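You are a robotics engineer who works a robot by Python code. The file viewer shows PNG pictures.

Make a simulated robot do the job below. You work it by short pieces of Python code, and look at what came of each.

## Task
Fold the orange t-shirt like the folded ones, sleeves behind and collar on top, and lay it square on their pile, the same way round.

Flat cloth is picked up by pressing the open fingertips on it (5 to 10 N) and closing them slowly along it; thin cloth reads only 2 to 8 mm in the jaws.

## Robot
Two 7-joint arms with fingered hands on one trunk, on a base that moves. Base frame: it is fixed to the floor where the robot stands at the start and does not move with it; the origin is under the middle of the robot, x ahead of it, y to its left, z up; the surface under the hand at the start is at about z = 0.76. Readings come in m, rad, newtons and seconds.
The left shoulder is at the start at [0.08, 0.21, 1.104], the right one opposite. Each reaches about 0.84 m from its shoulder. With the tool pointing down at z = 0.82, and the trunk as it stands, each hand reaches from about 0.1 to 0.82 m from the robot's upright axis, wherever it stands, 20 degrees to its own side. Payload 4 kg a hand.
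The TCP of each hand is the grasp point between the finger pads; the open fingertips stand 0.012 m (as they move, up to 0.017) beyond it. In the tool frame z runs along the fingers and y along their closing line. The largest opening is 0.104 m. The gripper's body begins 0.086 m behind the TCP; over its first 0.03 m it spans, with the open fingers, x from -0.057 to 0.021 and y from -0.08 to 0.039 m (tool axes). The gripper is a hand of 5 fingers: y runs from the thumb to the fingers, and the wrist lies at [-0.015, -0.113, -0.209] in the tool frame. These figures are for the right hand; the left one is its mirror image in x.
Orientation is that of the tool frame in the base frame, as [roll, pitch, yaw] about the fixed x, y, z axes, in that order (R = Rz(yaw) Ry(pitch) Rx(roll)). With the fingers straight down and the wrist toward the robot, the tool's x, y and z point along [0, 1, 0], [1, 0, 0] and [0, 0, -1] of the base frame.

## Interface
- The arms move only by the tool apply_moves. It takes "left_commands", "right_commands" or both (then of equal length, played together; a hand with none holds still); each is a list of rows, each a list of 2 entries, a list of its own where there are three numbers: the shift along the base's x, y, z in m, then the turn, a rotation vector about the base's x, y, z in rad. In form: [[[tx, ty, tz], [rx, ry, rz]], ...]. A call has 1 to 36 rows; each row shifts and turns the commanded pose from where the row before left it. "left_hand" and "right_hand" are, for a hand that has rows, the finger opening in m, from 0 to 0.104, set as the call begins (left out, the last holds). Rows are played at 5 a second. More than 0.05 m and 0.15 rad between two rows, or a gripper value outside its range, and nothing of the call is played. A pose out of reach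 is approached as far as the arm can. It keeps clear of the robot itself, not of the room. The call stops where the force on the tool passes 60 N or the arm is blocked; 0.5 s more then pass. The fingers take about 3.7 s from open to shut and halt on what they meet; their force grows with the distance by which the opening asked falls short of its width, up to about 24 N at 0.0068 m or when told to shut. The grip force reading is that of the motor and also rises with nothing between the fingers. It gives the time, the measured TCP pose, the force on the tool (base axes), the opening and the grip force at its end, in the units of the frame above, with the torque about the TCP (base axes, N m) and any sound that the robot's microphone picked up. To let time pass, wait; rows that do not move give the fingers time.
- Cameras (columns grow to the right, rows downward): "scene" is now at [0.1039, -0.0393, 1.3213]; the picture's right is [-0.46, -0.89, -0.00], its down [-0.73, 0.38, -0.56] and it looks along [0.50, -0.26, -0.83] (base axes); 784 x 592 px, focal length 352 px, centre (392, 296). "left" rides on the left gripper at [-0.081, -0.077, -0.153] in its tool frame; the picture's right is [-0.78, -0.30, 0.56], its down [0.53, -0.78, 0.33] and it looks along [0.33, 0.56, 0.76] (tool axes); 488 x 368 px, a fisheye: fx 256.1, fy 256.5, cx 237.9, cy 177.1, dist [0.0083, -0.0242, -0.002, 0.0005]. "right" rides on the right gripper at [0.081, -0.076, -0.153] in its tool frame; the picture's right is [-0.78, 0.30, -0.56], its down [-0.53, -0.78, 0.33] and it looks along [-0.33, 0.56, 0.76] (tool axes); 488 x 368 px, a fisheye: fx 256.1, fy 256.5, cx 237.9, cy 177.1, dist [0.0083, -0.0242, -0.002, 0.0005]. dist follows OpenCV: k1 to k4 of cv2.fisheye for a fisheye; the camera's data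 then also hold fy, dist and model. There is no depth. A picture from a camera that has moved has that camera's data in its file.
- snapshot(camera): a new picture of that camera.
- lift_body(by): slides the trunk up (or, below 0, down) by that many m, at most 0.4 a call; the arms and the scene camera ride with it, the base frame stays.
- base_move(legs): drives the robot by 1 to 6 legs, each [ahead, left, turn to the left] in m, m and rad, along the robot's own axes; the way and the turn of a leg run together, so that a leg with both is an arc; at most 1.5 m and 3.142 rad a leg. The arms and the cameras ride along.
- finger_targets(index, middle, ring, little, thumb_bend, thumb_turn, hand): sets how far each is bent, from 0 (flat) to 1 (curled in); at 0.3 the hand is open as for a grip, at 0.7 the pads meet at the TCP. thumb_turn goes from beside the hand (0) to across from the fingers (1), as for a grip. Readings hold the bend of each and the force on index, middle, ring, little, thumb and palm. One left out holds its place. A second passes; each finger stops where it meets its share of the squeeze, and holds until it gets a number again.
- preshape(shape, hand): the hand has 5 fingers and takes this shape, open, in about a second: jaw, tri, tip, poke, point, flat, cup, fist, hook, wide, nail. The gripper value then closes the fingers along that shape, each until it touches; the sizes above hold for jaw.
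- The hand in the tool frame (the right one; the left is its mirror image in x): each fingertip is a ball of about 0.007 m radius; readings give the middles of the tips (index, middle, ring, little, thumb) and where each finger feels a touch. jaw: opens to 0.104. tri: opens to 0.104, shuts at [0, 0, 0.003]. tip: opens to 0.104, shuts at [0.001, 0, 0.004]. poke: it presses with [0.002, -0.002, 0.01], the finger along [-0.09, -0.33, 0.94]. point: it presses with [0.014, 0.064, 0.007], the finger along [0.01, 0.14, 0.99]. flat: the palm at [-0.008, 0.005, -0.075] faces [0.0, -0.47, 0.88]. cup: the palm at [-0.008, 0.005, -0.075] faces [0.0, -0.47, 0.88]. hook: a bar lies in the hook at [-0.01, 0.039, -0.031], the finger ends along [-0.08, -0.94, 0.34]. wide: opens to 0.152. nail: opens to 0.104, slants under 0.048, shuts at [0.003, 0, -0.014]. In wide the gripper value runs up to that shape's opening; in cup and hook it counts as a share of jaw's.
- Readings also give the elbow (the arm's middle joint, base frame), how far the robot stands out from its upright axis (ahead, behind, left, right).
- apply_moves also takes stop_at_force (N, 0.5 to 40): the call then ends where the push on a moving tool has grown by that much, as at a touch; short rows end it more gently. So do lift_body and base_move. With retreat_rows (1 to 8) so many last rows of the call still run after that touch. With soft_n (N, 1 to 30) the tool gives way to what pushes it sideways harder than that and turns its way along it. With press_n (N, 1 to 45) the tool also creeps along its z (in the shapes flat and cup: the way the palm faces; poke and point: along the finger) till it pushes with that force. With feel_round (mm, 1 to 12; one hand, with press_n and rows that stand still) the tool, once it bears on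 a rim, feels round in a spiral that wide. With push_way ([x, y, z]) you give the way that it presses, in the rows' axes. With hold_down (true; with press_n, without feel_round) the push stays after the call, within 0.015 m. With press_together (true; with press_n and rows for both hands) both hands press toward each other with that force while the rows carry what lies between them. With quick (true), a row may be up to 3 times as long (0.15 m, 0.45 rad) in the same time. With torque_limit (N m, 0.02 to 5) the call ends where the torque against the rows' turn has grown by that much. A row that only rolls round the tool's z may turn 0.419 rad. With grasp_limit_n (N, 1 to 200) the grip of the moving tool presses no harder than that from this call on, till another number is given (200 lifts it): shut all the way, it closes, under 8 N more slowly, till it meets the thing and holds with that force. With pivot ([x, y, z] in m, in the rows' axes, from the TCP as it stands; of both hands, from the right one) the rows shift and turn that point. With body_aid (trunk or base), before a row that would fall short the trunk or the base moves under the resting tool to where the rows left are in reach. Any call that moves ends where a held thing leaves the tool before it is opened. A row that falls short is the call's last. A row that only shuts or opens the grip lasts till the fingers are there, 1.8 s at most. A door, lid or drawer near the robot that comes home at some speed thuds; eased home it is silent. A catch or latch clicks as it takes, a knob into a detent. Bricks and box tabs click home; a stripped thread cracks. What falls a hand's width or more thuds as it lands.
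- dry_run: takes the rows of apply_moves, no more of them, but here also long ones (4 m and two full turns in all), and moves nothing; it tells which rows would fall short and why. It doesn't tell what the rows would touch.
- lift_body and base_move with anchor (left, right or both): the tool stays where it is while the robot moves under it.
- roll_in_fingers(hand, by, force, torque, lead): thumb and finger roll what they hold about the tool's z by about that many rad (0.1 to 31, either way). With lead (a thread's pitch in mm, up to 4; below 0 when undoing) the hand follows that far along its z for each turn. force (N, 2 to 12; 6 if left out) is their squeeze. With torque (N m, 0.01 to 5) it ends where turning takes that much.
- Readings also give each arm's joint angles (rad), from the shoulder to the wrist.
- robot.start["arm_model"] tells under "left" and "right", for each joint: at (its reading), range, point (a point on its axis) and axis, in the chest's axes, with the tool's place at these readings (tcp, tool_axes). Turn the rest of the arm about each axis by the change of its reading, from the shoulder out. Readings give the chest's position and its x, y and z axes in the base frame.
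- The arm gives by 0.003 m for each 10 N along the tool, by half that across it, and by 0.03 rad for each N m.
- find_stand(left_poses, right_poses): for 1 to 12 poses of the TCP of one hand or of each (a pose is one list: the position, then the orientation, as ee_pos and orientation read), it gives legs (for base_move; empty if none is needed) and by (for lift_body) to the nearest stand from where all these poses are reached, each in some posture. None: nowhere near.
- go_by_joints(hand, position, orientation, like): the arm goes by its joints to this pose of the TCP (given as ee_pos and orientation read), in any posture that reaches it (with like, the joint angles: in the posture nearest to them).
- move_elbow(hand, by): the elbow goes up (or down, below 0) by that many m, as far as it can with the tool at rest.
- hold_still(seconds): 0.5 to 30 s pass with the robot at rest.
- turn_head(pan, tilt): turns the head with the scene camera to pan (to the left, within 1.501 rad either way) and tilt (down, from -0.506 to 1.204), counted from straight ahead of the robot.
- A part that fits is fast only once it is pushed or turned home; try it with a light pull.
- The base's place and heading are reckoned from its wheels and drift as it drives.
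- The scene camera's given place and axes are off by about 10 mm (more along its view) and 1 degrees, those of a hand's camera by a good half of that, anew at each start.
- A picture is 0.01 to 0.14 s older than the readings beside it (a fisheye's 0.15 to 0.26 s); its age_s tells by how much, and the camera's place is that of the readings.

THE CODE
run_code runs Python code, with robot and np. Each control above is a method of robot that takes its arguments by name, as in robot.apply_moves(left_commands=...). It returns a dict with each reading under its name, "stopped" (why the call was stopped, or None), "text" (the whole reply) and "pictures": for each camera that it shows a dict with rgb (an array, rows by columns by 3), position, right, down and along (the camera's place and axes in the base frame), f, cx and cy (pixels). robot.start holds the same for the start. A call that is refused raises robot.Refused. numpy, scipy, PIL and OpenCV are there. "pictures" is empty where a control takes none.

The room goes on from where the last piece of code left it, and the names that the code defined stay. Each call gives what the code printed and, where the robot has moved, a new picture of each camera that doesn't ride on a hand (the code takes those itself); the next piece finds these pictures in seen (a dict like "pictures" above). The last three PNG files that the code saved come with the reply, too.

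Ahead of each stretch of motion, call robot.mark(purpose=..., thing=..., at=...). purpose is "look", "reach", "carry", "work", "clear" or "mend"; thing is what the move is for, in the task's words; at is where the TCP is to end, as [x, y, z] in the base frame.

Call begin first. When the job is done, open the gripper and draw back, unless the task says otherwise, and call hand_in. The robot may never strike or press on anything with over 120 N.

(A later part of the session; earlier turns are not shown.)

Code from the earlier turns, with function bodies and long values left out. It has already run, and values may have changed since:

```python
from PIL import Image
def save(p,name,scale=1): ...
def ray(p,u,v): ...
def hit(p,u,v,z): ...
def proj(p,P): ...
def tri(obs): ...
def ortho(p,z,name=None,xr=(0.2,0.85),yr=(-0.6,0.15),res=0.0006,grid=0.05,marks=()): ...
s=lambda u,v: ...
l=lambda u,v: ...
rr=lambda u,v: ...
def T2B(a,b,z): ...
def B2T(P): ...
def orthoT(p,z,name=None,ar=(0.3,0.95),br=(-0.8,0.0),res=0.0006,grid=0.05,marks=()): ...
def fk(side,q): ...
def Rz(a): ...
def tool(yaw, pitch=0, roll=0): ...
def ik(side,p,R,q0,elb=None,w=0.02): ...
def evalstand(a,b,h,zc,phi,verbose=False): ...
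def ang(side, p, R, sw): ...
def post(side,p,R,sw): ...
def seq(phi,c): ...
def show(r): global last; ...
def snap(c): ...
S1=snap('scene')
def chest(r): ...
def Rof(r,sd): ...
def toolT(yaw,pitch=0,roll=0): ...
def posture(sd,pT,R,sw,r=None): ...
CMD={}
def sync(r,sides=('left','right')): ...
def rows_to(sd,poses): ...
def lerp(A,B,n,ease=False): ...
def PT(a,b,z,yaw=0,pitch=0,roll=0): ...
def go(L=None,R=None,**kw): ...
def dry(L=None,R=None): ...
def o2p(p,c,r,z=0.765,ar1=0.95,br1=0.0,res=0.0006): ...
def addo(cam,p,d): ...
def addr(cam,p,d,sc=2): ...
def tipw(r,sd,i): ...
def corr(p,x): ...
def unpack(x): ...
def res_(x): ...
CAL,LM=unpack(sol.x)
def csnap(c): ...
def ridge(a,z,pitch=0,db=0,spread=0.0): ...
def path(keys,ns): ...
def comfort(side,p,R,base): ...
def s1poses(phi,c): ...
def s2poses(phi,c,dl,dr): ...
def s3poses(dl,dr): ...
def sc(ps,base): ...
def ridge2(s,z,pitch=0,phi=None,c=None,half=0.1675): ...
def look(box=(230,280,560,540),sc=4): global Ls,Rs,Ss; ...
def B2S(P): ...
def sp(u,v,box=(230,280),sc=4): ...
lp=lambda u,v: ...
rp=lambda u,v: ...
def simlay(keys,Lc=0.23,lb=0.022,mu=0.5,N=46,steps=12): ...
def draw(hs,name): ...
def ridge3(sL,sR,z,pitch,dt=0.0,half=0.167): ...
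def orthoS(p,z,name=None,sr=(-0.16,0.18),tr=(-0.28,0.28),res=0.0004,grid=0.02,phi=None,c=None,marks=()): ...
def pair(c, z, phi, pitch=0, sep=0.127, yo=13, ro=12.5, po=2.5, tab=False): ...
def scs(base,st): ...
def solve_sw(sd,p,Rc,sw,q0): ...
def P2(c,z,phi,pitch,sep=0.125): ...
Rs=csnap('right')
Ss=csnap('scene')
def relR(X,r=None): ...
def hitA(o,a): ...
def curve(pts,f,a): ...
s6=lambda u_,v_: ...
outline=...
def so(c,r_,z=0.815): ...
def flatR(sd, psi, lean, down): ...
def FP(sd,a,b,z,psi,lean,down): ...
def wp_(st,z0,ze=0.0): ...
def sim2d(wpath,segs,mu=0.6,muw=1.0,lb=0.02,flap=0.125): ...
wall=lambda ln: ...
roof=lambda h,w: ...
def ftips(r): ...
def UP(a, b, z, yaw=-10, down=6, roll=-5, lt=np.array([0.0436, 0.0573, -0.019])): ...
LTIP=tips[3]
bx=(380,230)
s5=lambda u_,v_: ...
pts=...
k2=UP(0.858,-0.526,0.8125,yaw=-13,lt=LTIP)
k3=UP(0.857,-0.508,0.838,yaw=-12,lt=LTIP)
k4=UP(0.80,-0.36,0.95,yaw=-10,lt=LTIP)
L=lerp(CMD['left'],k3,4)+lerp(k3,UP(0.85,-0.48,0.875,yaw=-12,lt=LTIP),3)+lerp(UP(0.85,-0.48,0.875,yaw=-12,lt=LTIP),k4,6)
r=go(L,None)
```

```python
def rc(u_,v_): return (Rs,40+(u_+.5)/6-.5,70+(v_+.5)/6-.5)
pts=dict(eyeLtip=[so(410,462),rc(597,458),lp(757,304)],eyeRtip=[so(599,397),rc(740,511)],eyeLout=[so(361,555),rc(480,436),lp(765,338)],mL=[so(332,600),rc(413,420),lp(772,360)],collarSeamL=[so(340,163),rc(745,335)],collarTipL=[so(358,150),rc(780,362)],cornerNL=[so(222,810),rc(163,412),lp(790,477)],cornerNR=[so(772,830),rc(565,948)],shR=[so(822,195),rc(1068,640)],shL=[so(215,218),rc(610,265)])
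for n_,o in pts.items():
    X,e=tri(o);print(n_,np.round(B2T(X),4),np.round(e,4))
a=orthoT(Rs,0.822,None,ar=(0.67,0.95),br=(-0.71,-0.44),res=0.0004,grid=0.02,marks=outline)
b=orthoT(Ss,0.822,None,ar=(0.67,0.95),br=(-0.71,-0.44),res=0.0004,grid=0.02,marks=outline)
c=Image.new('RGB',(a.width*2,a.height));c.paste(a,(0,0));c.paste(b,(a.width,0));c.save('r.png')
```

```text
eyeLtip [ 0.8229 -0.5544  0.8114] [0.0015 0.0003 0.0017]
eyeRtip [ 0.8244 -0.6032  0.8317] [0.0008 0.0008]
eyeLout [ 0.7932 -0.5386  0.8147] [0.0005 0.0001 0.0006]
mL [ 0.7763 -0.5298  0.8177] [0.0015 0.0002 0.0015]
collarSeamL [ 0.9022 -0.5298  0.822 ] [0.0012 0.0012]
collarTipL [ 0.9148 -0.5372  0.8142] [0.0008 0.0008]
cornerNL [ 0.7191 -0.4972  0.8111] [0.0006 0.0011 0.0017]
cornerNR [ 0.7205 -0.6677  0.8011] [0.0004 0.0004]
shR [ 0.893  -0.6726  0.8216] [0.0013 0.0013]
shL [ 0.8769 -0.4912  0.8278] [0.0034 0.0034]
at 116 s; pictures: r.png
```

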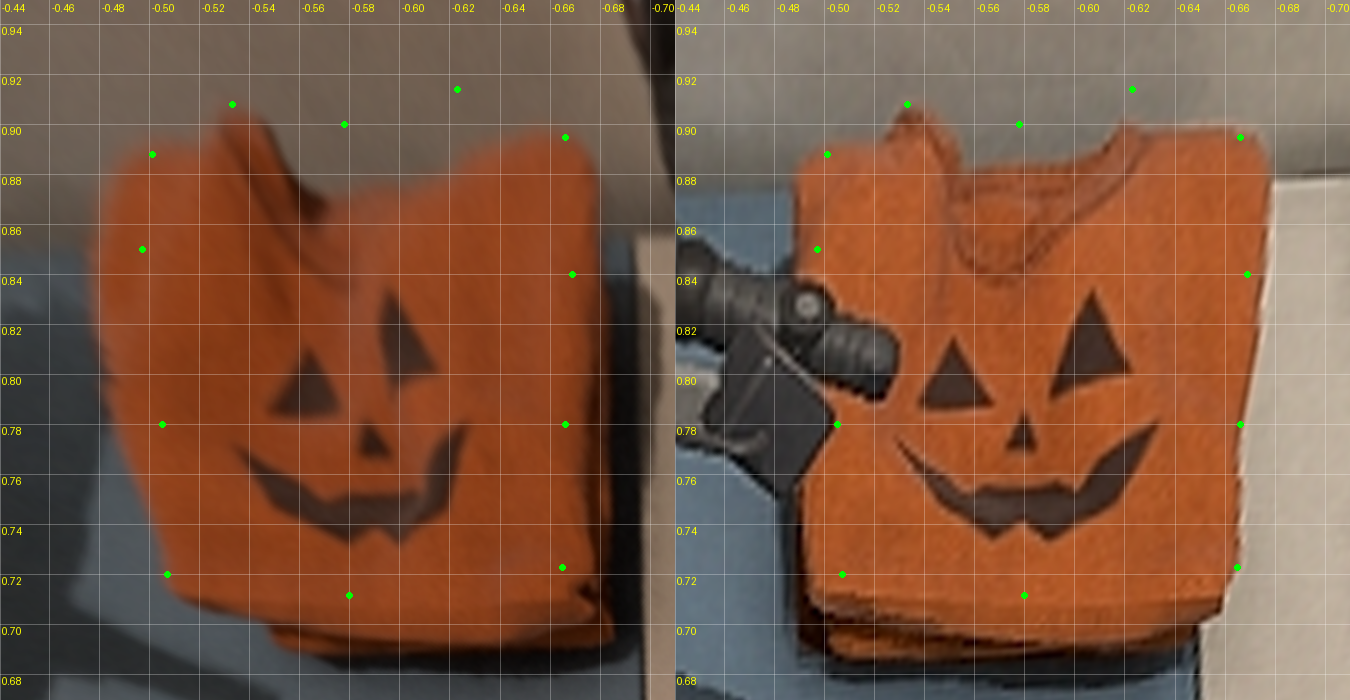

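```python
p1=UP(0.858,-0.478,0.855,yaw=-8,down=5,roll=-2,lt=LTIP);p2=UP(0.858,-0.485,0.790,yaw=-8,down=5,roll=-2,lt=LTIP)
L=lerp(CMD['left'],p1,6,True)+lerp(p1,p2,6,True)
t_=dry(L);print(t_[:220])
robot.mark(purpose='mend',thing='orange t-shirt',at=[float(v) for v in p2[0]])
if t_.startswith('every'):
    r=go(L,None);ftips(r)
    Rs=csnap('right');Image.fromarray(Rs['rgb'][70:260,40:240]).resize((1200,1140),Image.BICUBIC).save('l.png')
    p4=UP(0.72,-0.30,0.96,yaw=-5,lt=LTIP)
    robot.mark(purpose='clear',thing='orange t-shirt',at=[float(v) for v in p4[0]])
    r=go(lerp(CMD['left'],p1,5)+lerp(p1,p4,8,True),None)
    Ls=csnap('left');Rs=csnap('right');Ss=csnap('scene')
    orthoT(Ss,0.815,'s.png',ar=(0.66,0.96),br=(-0.73,-0.43),res=0.0003,grid=0.02,marks=outline)
    Image.fromarray(Rs['rgb'][70:260,40:240]).resize((1200,1140),Image.BICUBIC).save('r.png')
```

```text
every row is in reach
left fingertips at the last pose, as now bent (base frame): [[0.989, -0.311, 0.809], [0.997, -0.287, 0.808], [0.986, -0.267, 0.809], [0.948, -0.26, 0.787], [0.847, -0.423, 0.816]]
t 118.8 stopped None
left T [ 0.8073 -0.5199  0.749 ] F [0.2, 1.1, 0.9] w 0.1654 gf 0.2 ff [0.0, 0.0, 0.0, 0.0, 0.1, 0.0] q [-0.43  1.07 -1.84  0.46  0.12 -0.63  1.88] elb [ 0.48 -0.26  1.06]
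right T [ 0.7002 -0.762   0.9278] F [-1.2, -1.4, -0.4] w 0.0342 gf 0.2 ff [0.1, 0.1, 0.0, 0.0, 0.0, 0.0] q [ 1.33  0.67 -0.78  1.41 -1.74  1.29  2.31] elb [ 0.29 -0.78  0.96]
[0.0, 0.0, 0.0, 0.3, 0.09, 0.0]
index x -0.0118 f 0.1036 n 0.0009 [ 0.8834 -0.5408  0.8104]
middle x 0.0109 f 0.1158 n 0.0030 [ 0.8984 -0.5201  0.8065]
ring x 0.0339 f 0.1052 n 0.0008 [ 0.8914 -0.4958  0.809 ]
little x 0.0445 f 0.0717 n 0.0258 [ 0.8576 -0.481   0.7867]
thumb x -0.1080 f -0.0488 n 0.0117 [ 0.7187 -0.6146  0.8156]
t 119.8 stopped stopped in row 3 (left hand): the held thing left the tool; the commanded pose is now the measured one
left T [ 0.8073 -0.5163  0.7818] F [-0.8, 0.4, -1.7] w 0.1654 gf 0.0 ff [0.0, 0.0, 0.0, 0.0, 0.0, 0.0] q [-0.34  1.14 -1.87  0.64  0.18 -0.72  1.82] elb [ 0.5  -0.24  1.08]
right T [ 0.7003 -0.7619  0.9278] F [-1.1, -1.4, -0.5] w 0.0342 gf 0.1 ff [0.0, 0.0, 0.0, 0.0, 0.0, 0.0] q [ 1.33  0.67 -0.78  1.41 -1.74  1.29  2.31] elb [ 0.29 -0.78  0.96]
at 120 s; pictures: scene, l.png, s.png, r.png
```

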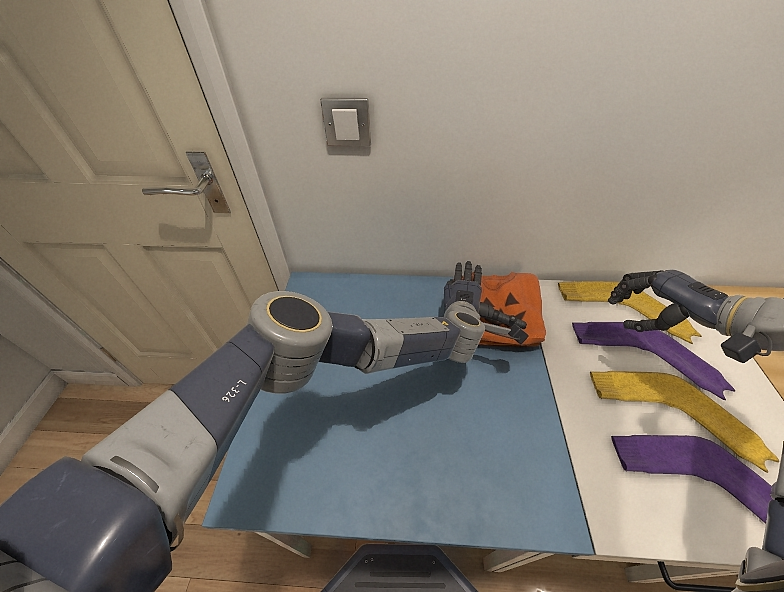

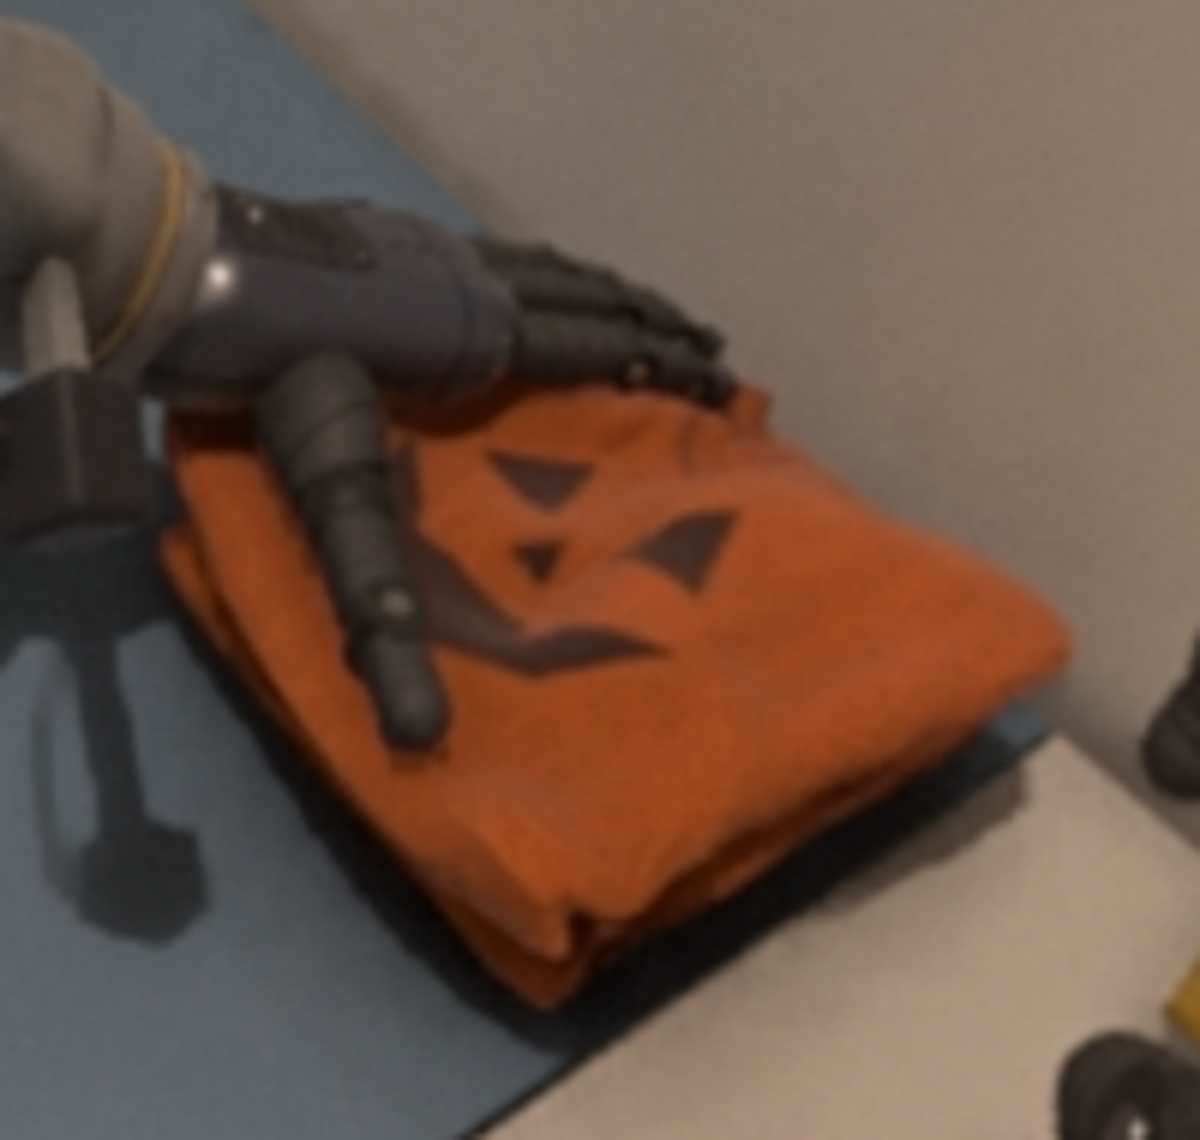

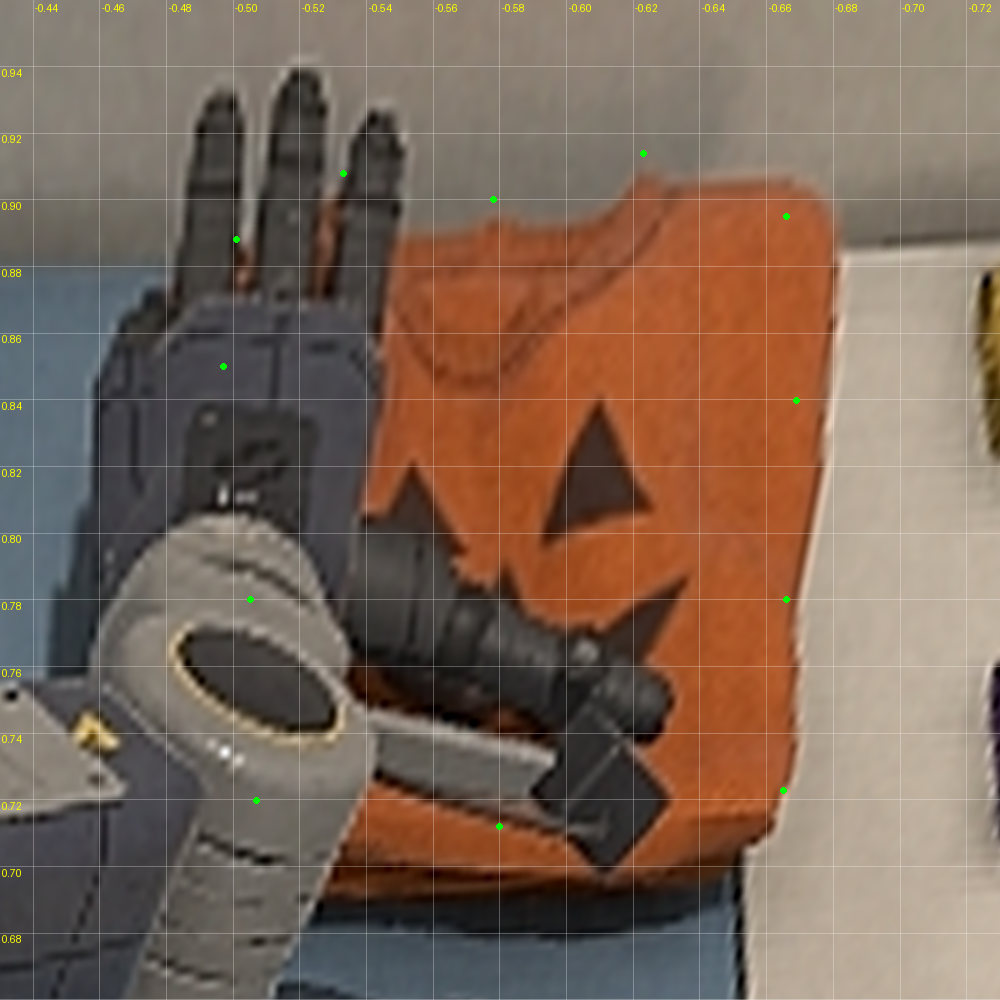

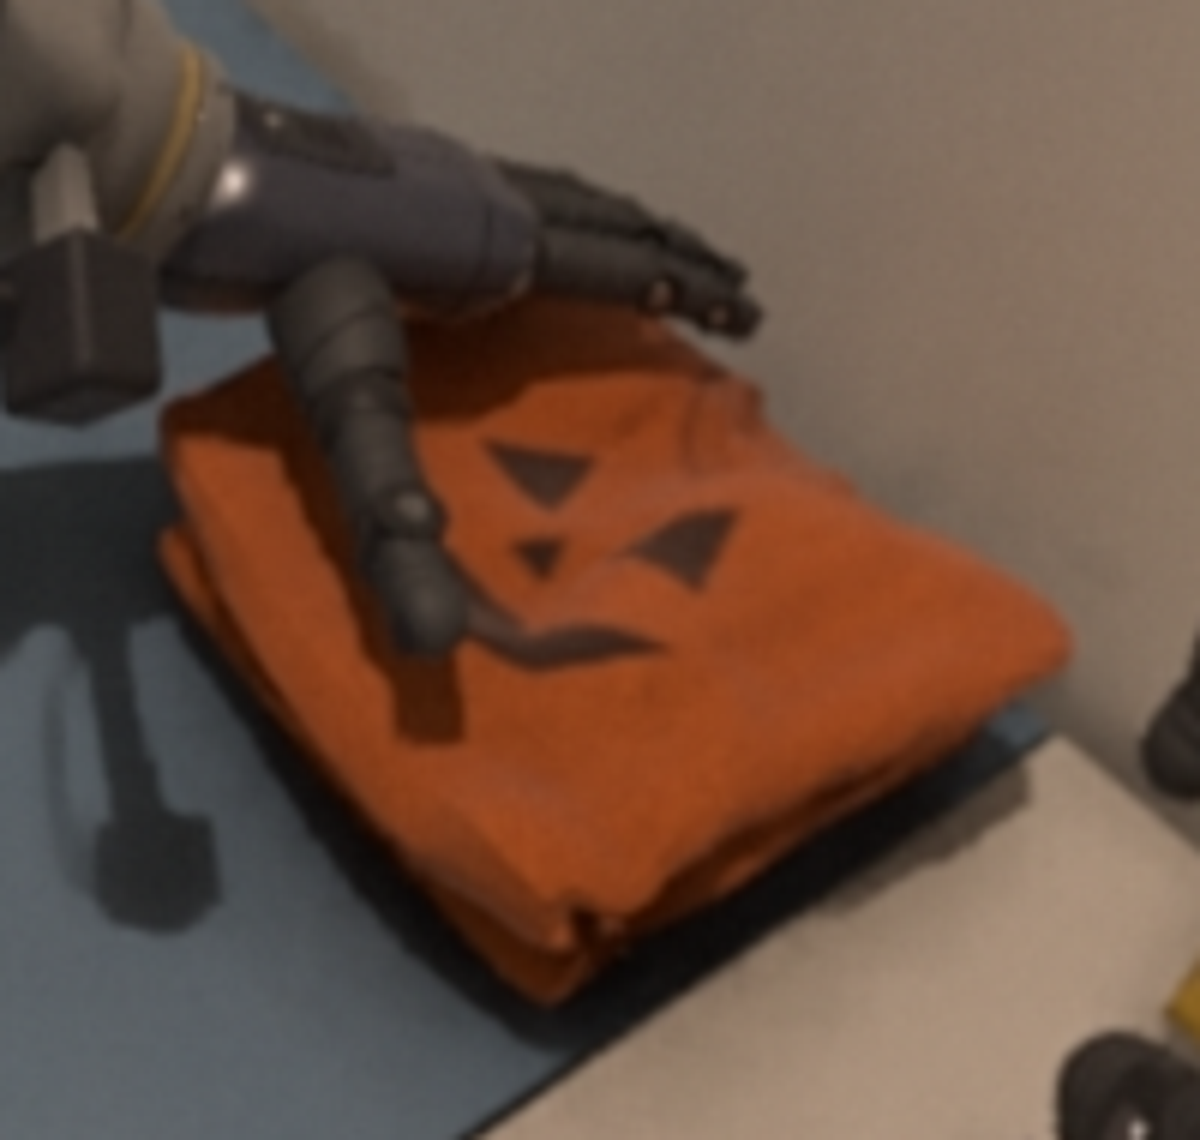

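```python
robot.mark(purpose='clear',thing='orange t-shirt',at=[float(v) for v in p4[0]])
r=go(lerp(CMD['left'],p1,3)+lerp(p1,p4,8,True),None)
Ls=csnap('left');Rs=csnap('right');Ss=csnap('scene')
orthoT(Ss,0.815,'s.png',ar=(0.66,0.96),br=(-0.73,-0.43),res=0.0003,grid=0.02,marks=outline)
Image.fromarray(Rs['rgb'][70:260,40:240]).resize((1200,1140),Image.BICUBIC).save('r.png')
save(Ls,'l.png',2)
```

```text
t 122.5 stopped None
left T [ 0.6714 -0.3417  0.9247] F [0.8, 0.8, -1.0] w 0.1654 gf 0.1 ff [0.0, 0.0, 0.0, 0.0, 0.0, 0.0] q [ 0.5   1.42 -1.96  1.92  0.18 -1.19  1.82] elb [ 0.47 -0.01  1.16]
right T [ 0.7002 -0.7617  0.9279] F [-0.3, -0.8, 0.9] w 0.0342 gf 0.1 ff [0.0, 0.0, 0.0, 0.0, 0.1, 0.0] q [ 1.33  0.68 -0.78  1.41 -1.73  1.29  2.31] elb [ 0.29 -0.78  0.96]
at 122 s; pictures: scene, s.png, r.png, l.png
```

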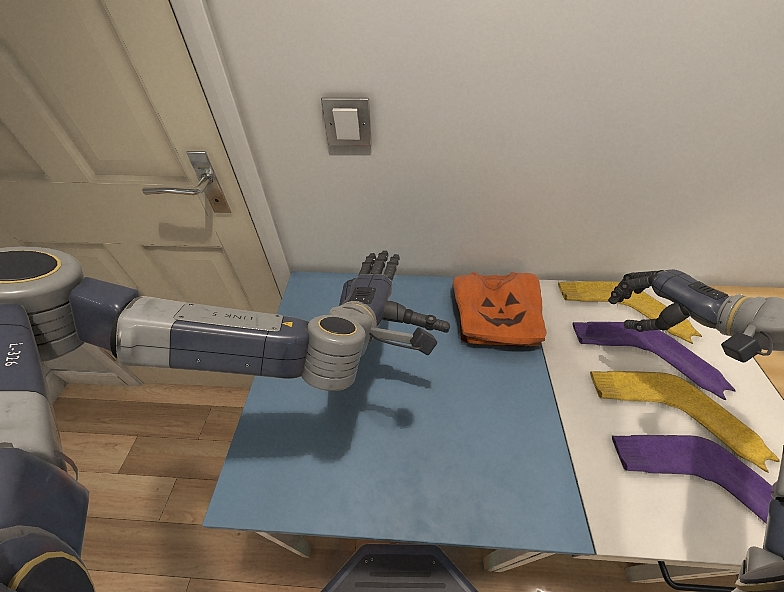

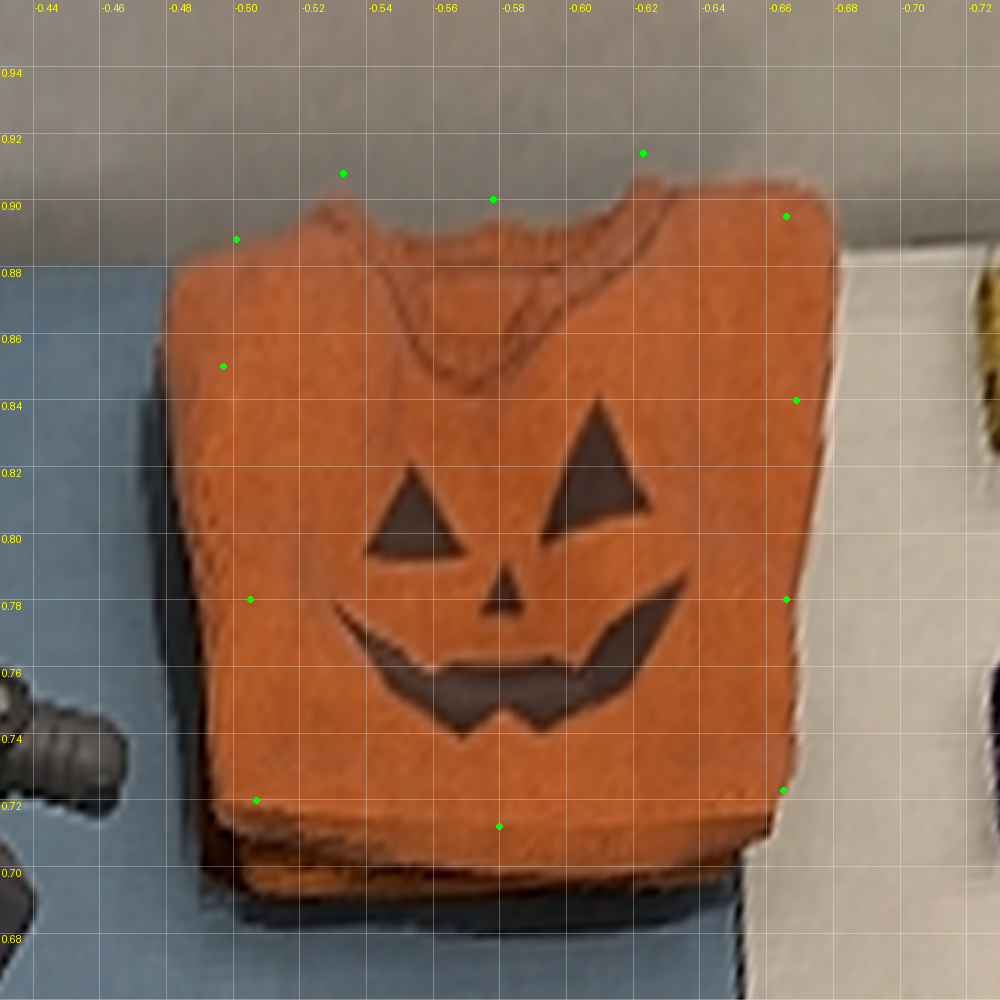

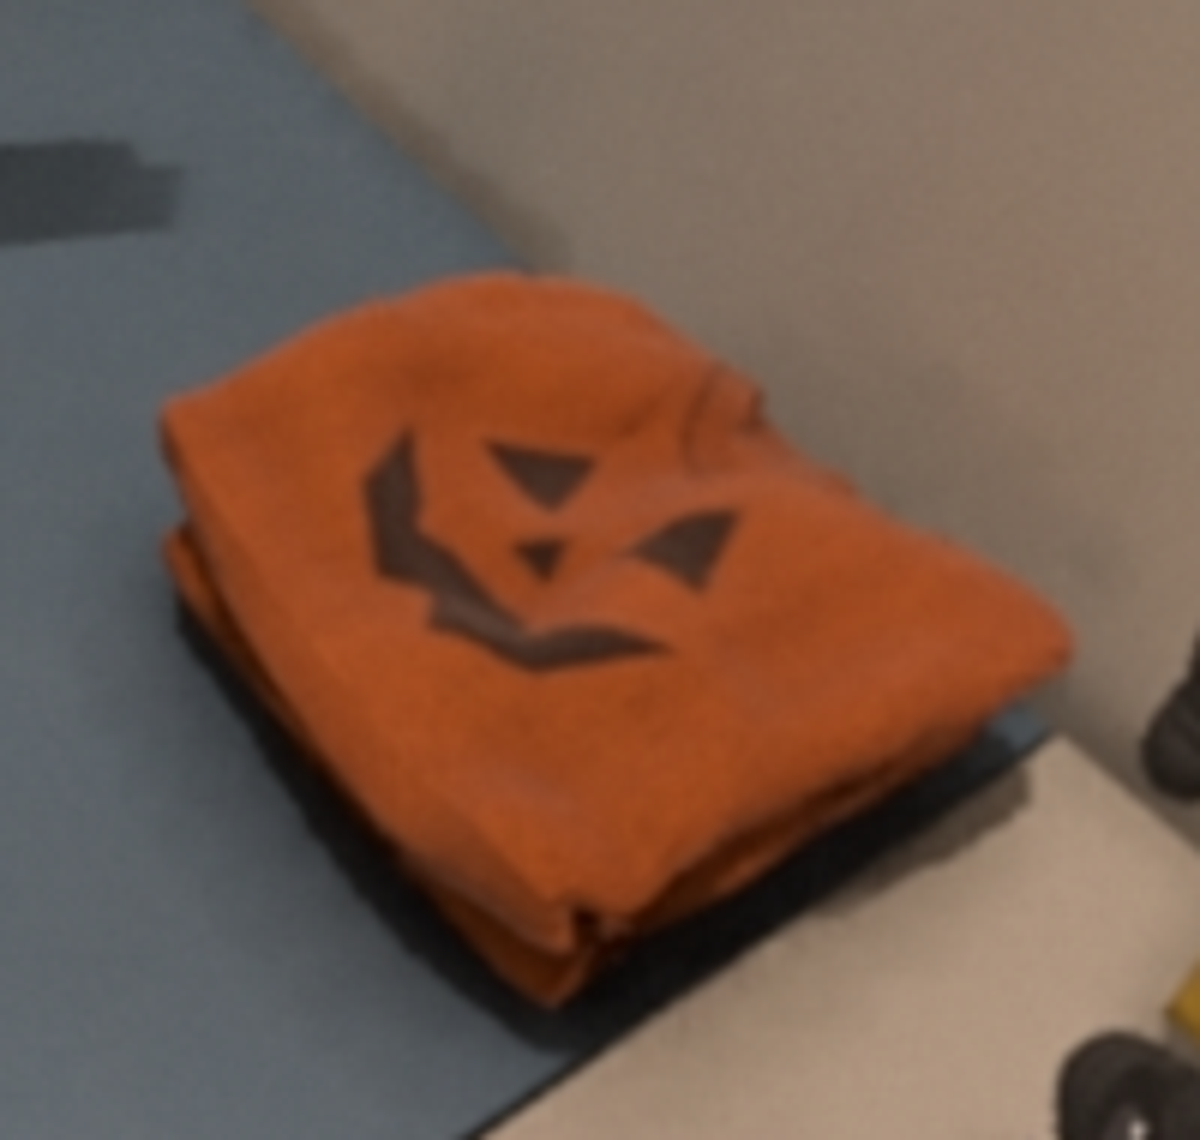

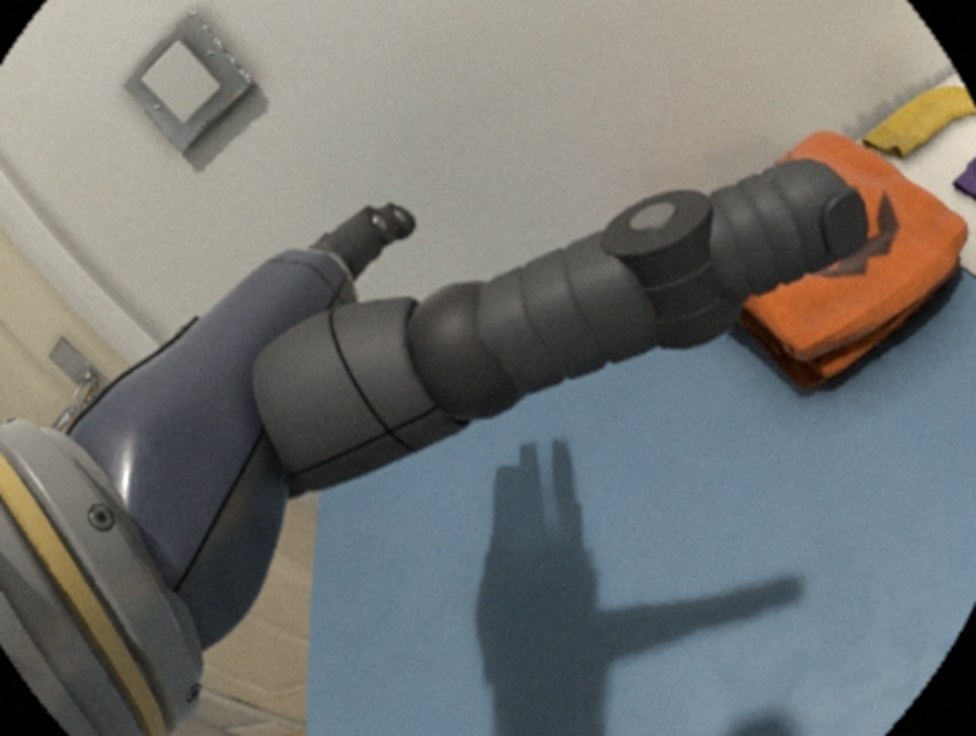

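```python
e_=PT(0.60,-0.78,0.98,25,25,11)
R=lerp(CMD['right'],e_,10,True);t_=dry(None,R);print(t_[:40])
robot.mark(purpose='clear',thing='orange t-shirt',at=[float(v) for v in e_[0]])
if t_.startswith('every'): r=go(None,R,right_hand=0.104)
Ss=csnap('scene');Rs=csnap('right');save(Rs,'r.png',2)
orthoT(Ss,0.815,'s.png',ar=(0.66,0.96),br=(-0.73,-0.43),res=0.0003,grid=0.02,marks=outline)
a=orthoT(corr(S1,CAL['scene']),0.765,None,ar=(0.35,0.95),br=(-1.15,-0.68),res=0.0008);b=orthoT(Ss,0.765,None,ar=(0.35,0.95),br=(-1.15,-0.68),res=0.0008)
c=Image.new('RGB',(a.width*2,a.height));c.paste(a,(0,0));c.paste(b,(a.width,0));c.save('l.png')
```

```text
every row is in reach
right fingertips a
t 124.9 stopped None
left T [ 0.671  -0.342   0.9252] F [0.0, 1.1, -1.2] w 0.1654 gf 0.0 ff [0.0, 0.0, 0.0, 0.0, 0.0, 0.0] q [ 0.5   1.42 -1.96  1.92  0.18 -1.19  1.82] elb [ 0.47 -0.01  1.16]
right T [ 0.6001 -0.7819  0.9753] F [-1.0, -0.5, -3.0] w 0.097 gf 0.0 ff [0.1, 0.1, 0.0, 0.1, 0.0, 0.0] q [ 1.6   0.61 -0.73  1.68 -1.68  1.57  2.38] elb [ 0.25 -0.77  0.94]
at 126 s; pictures: scene, r.png, s.png, l.png
```

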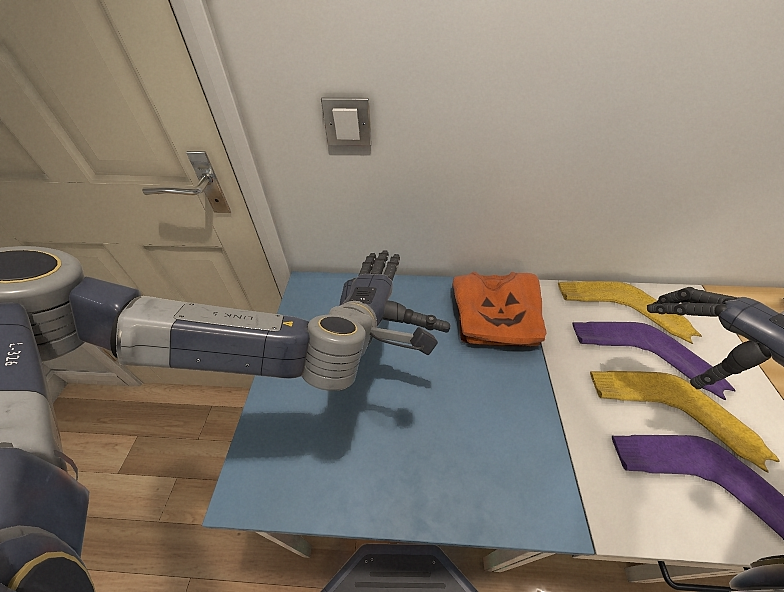

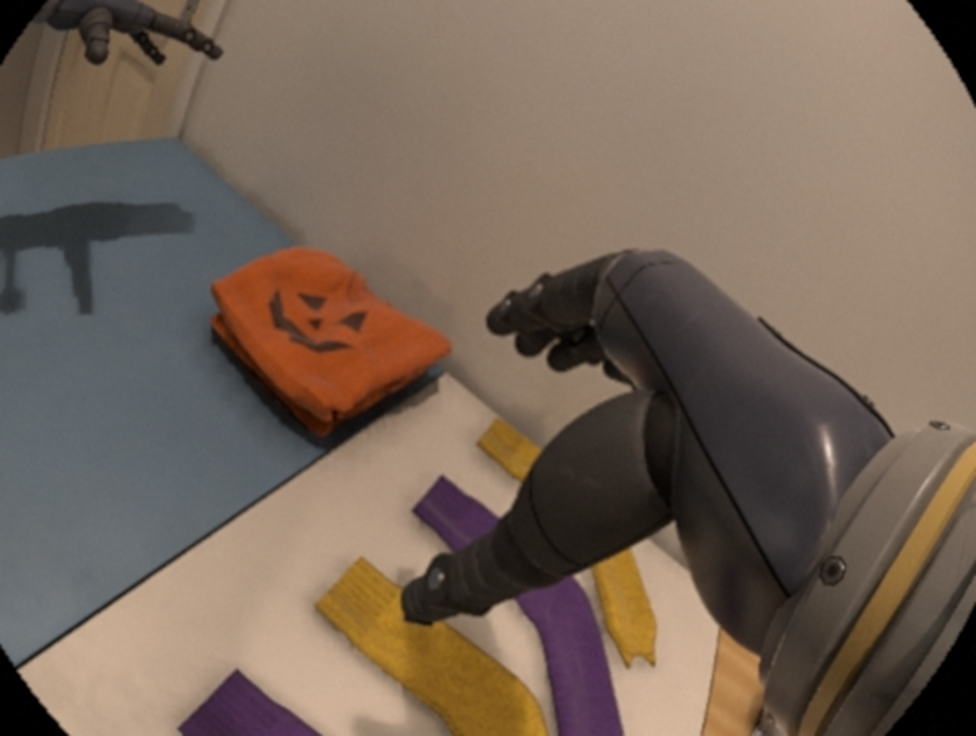

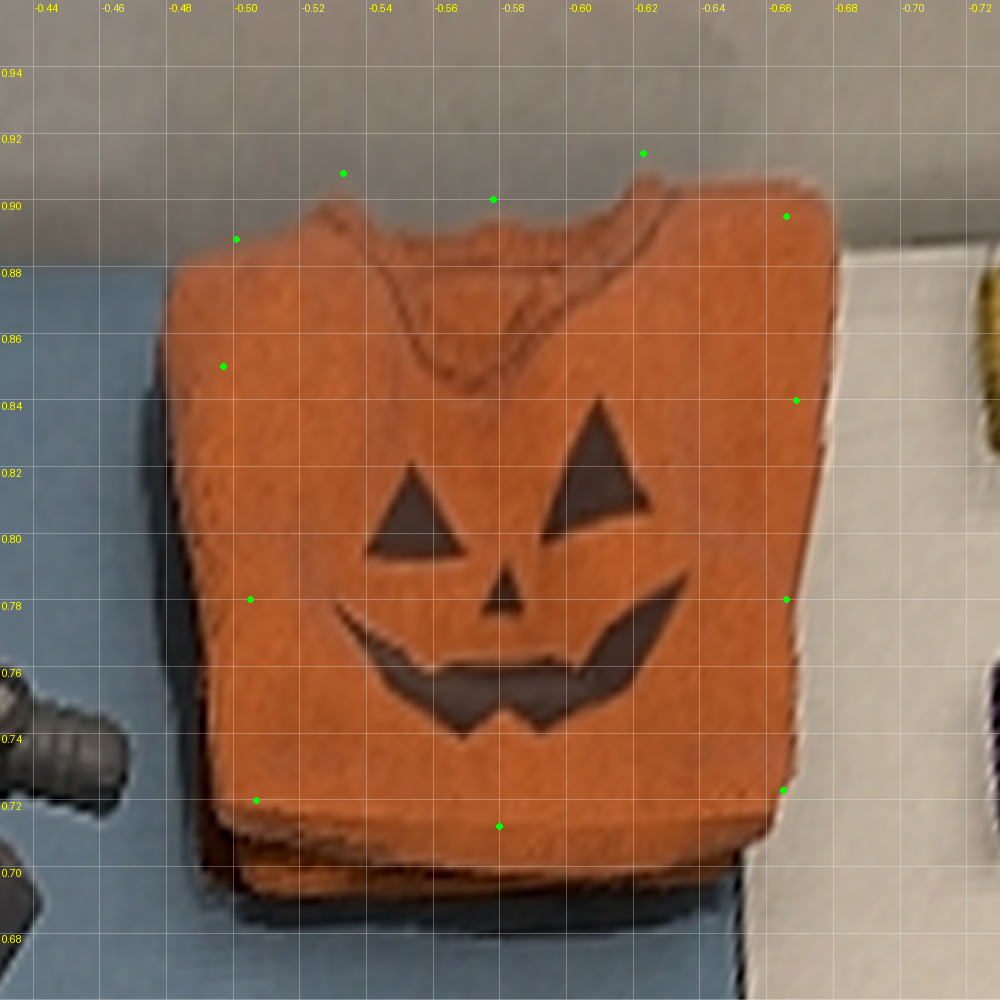

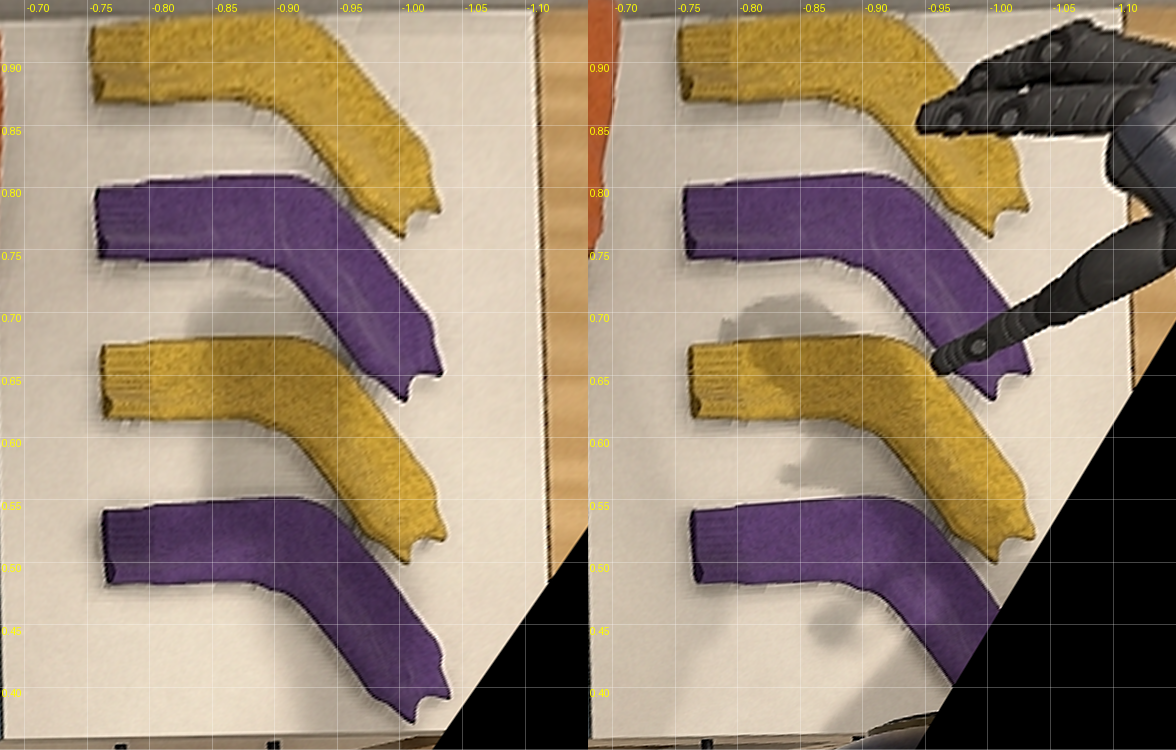

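Request:
hand_in()

```text
Handed in.
```

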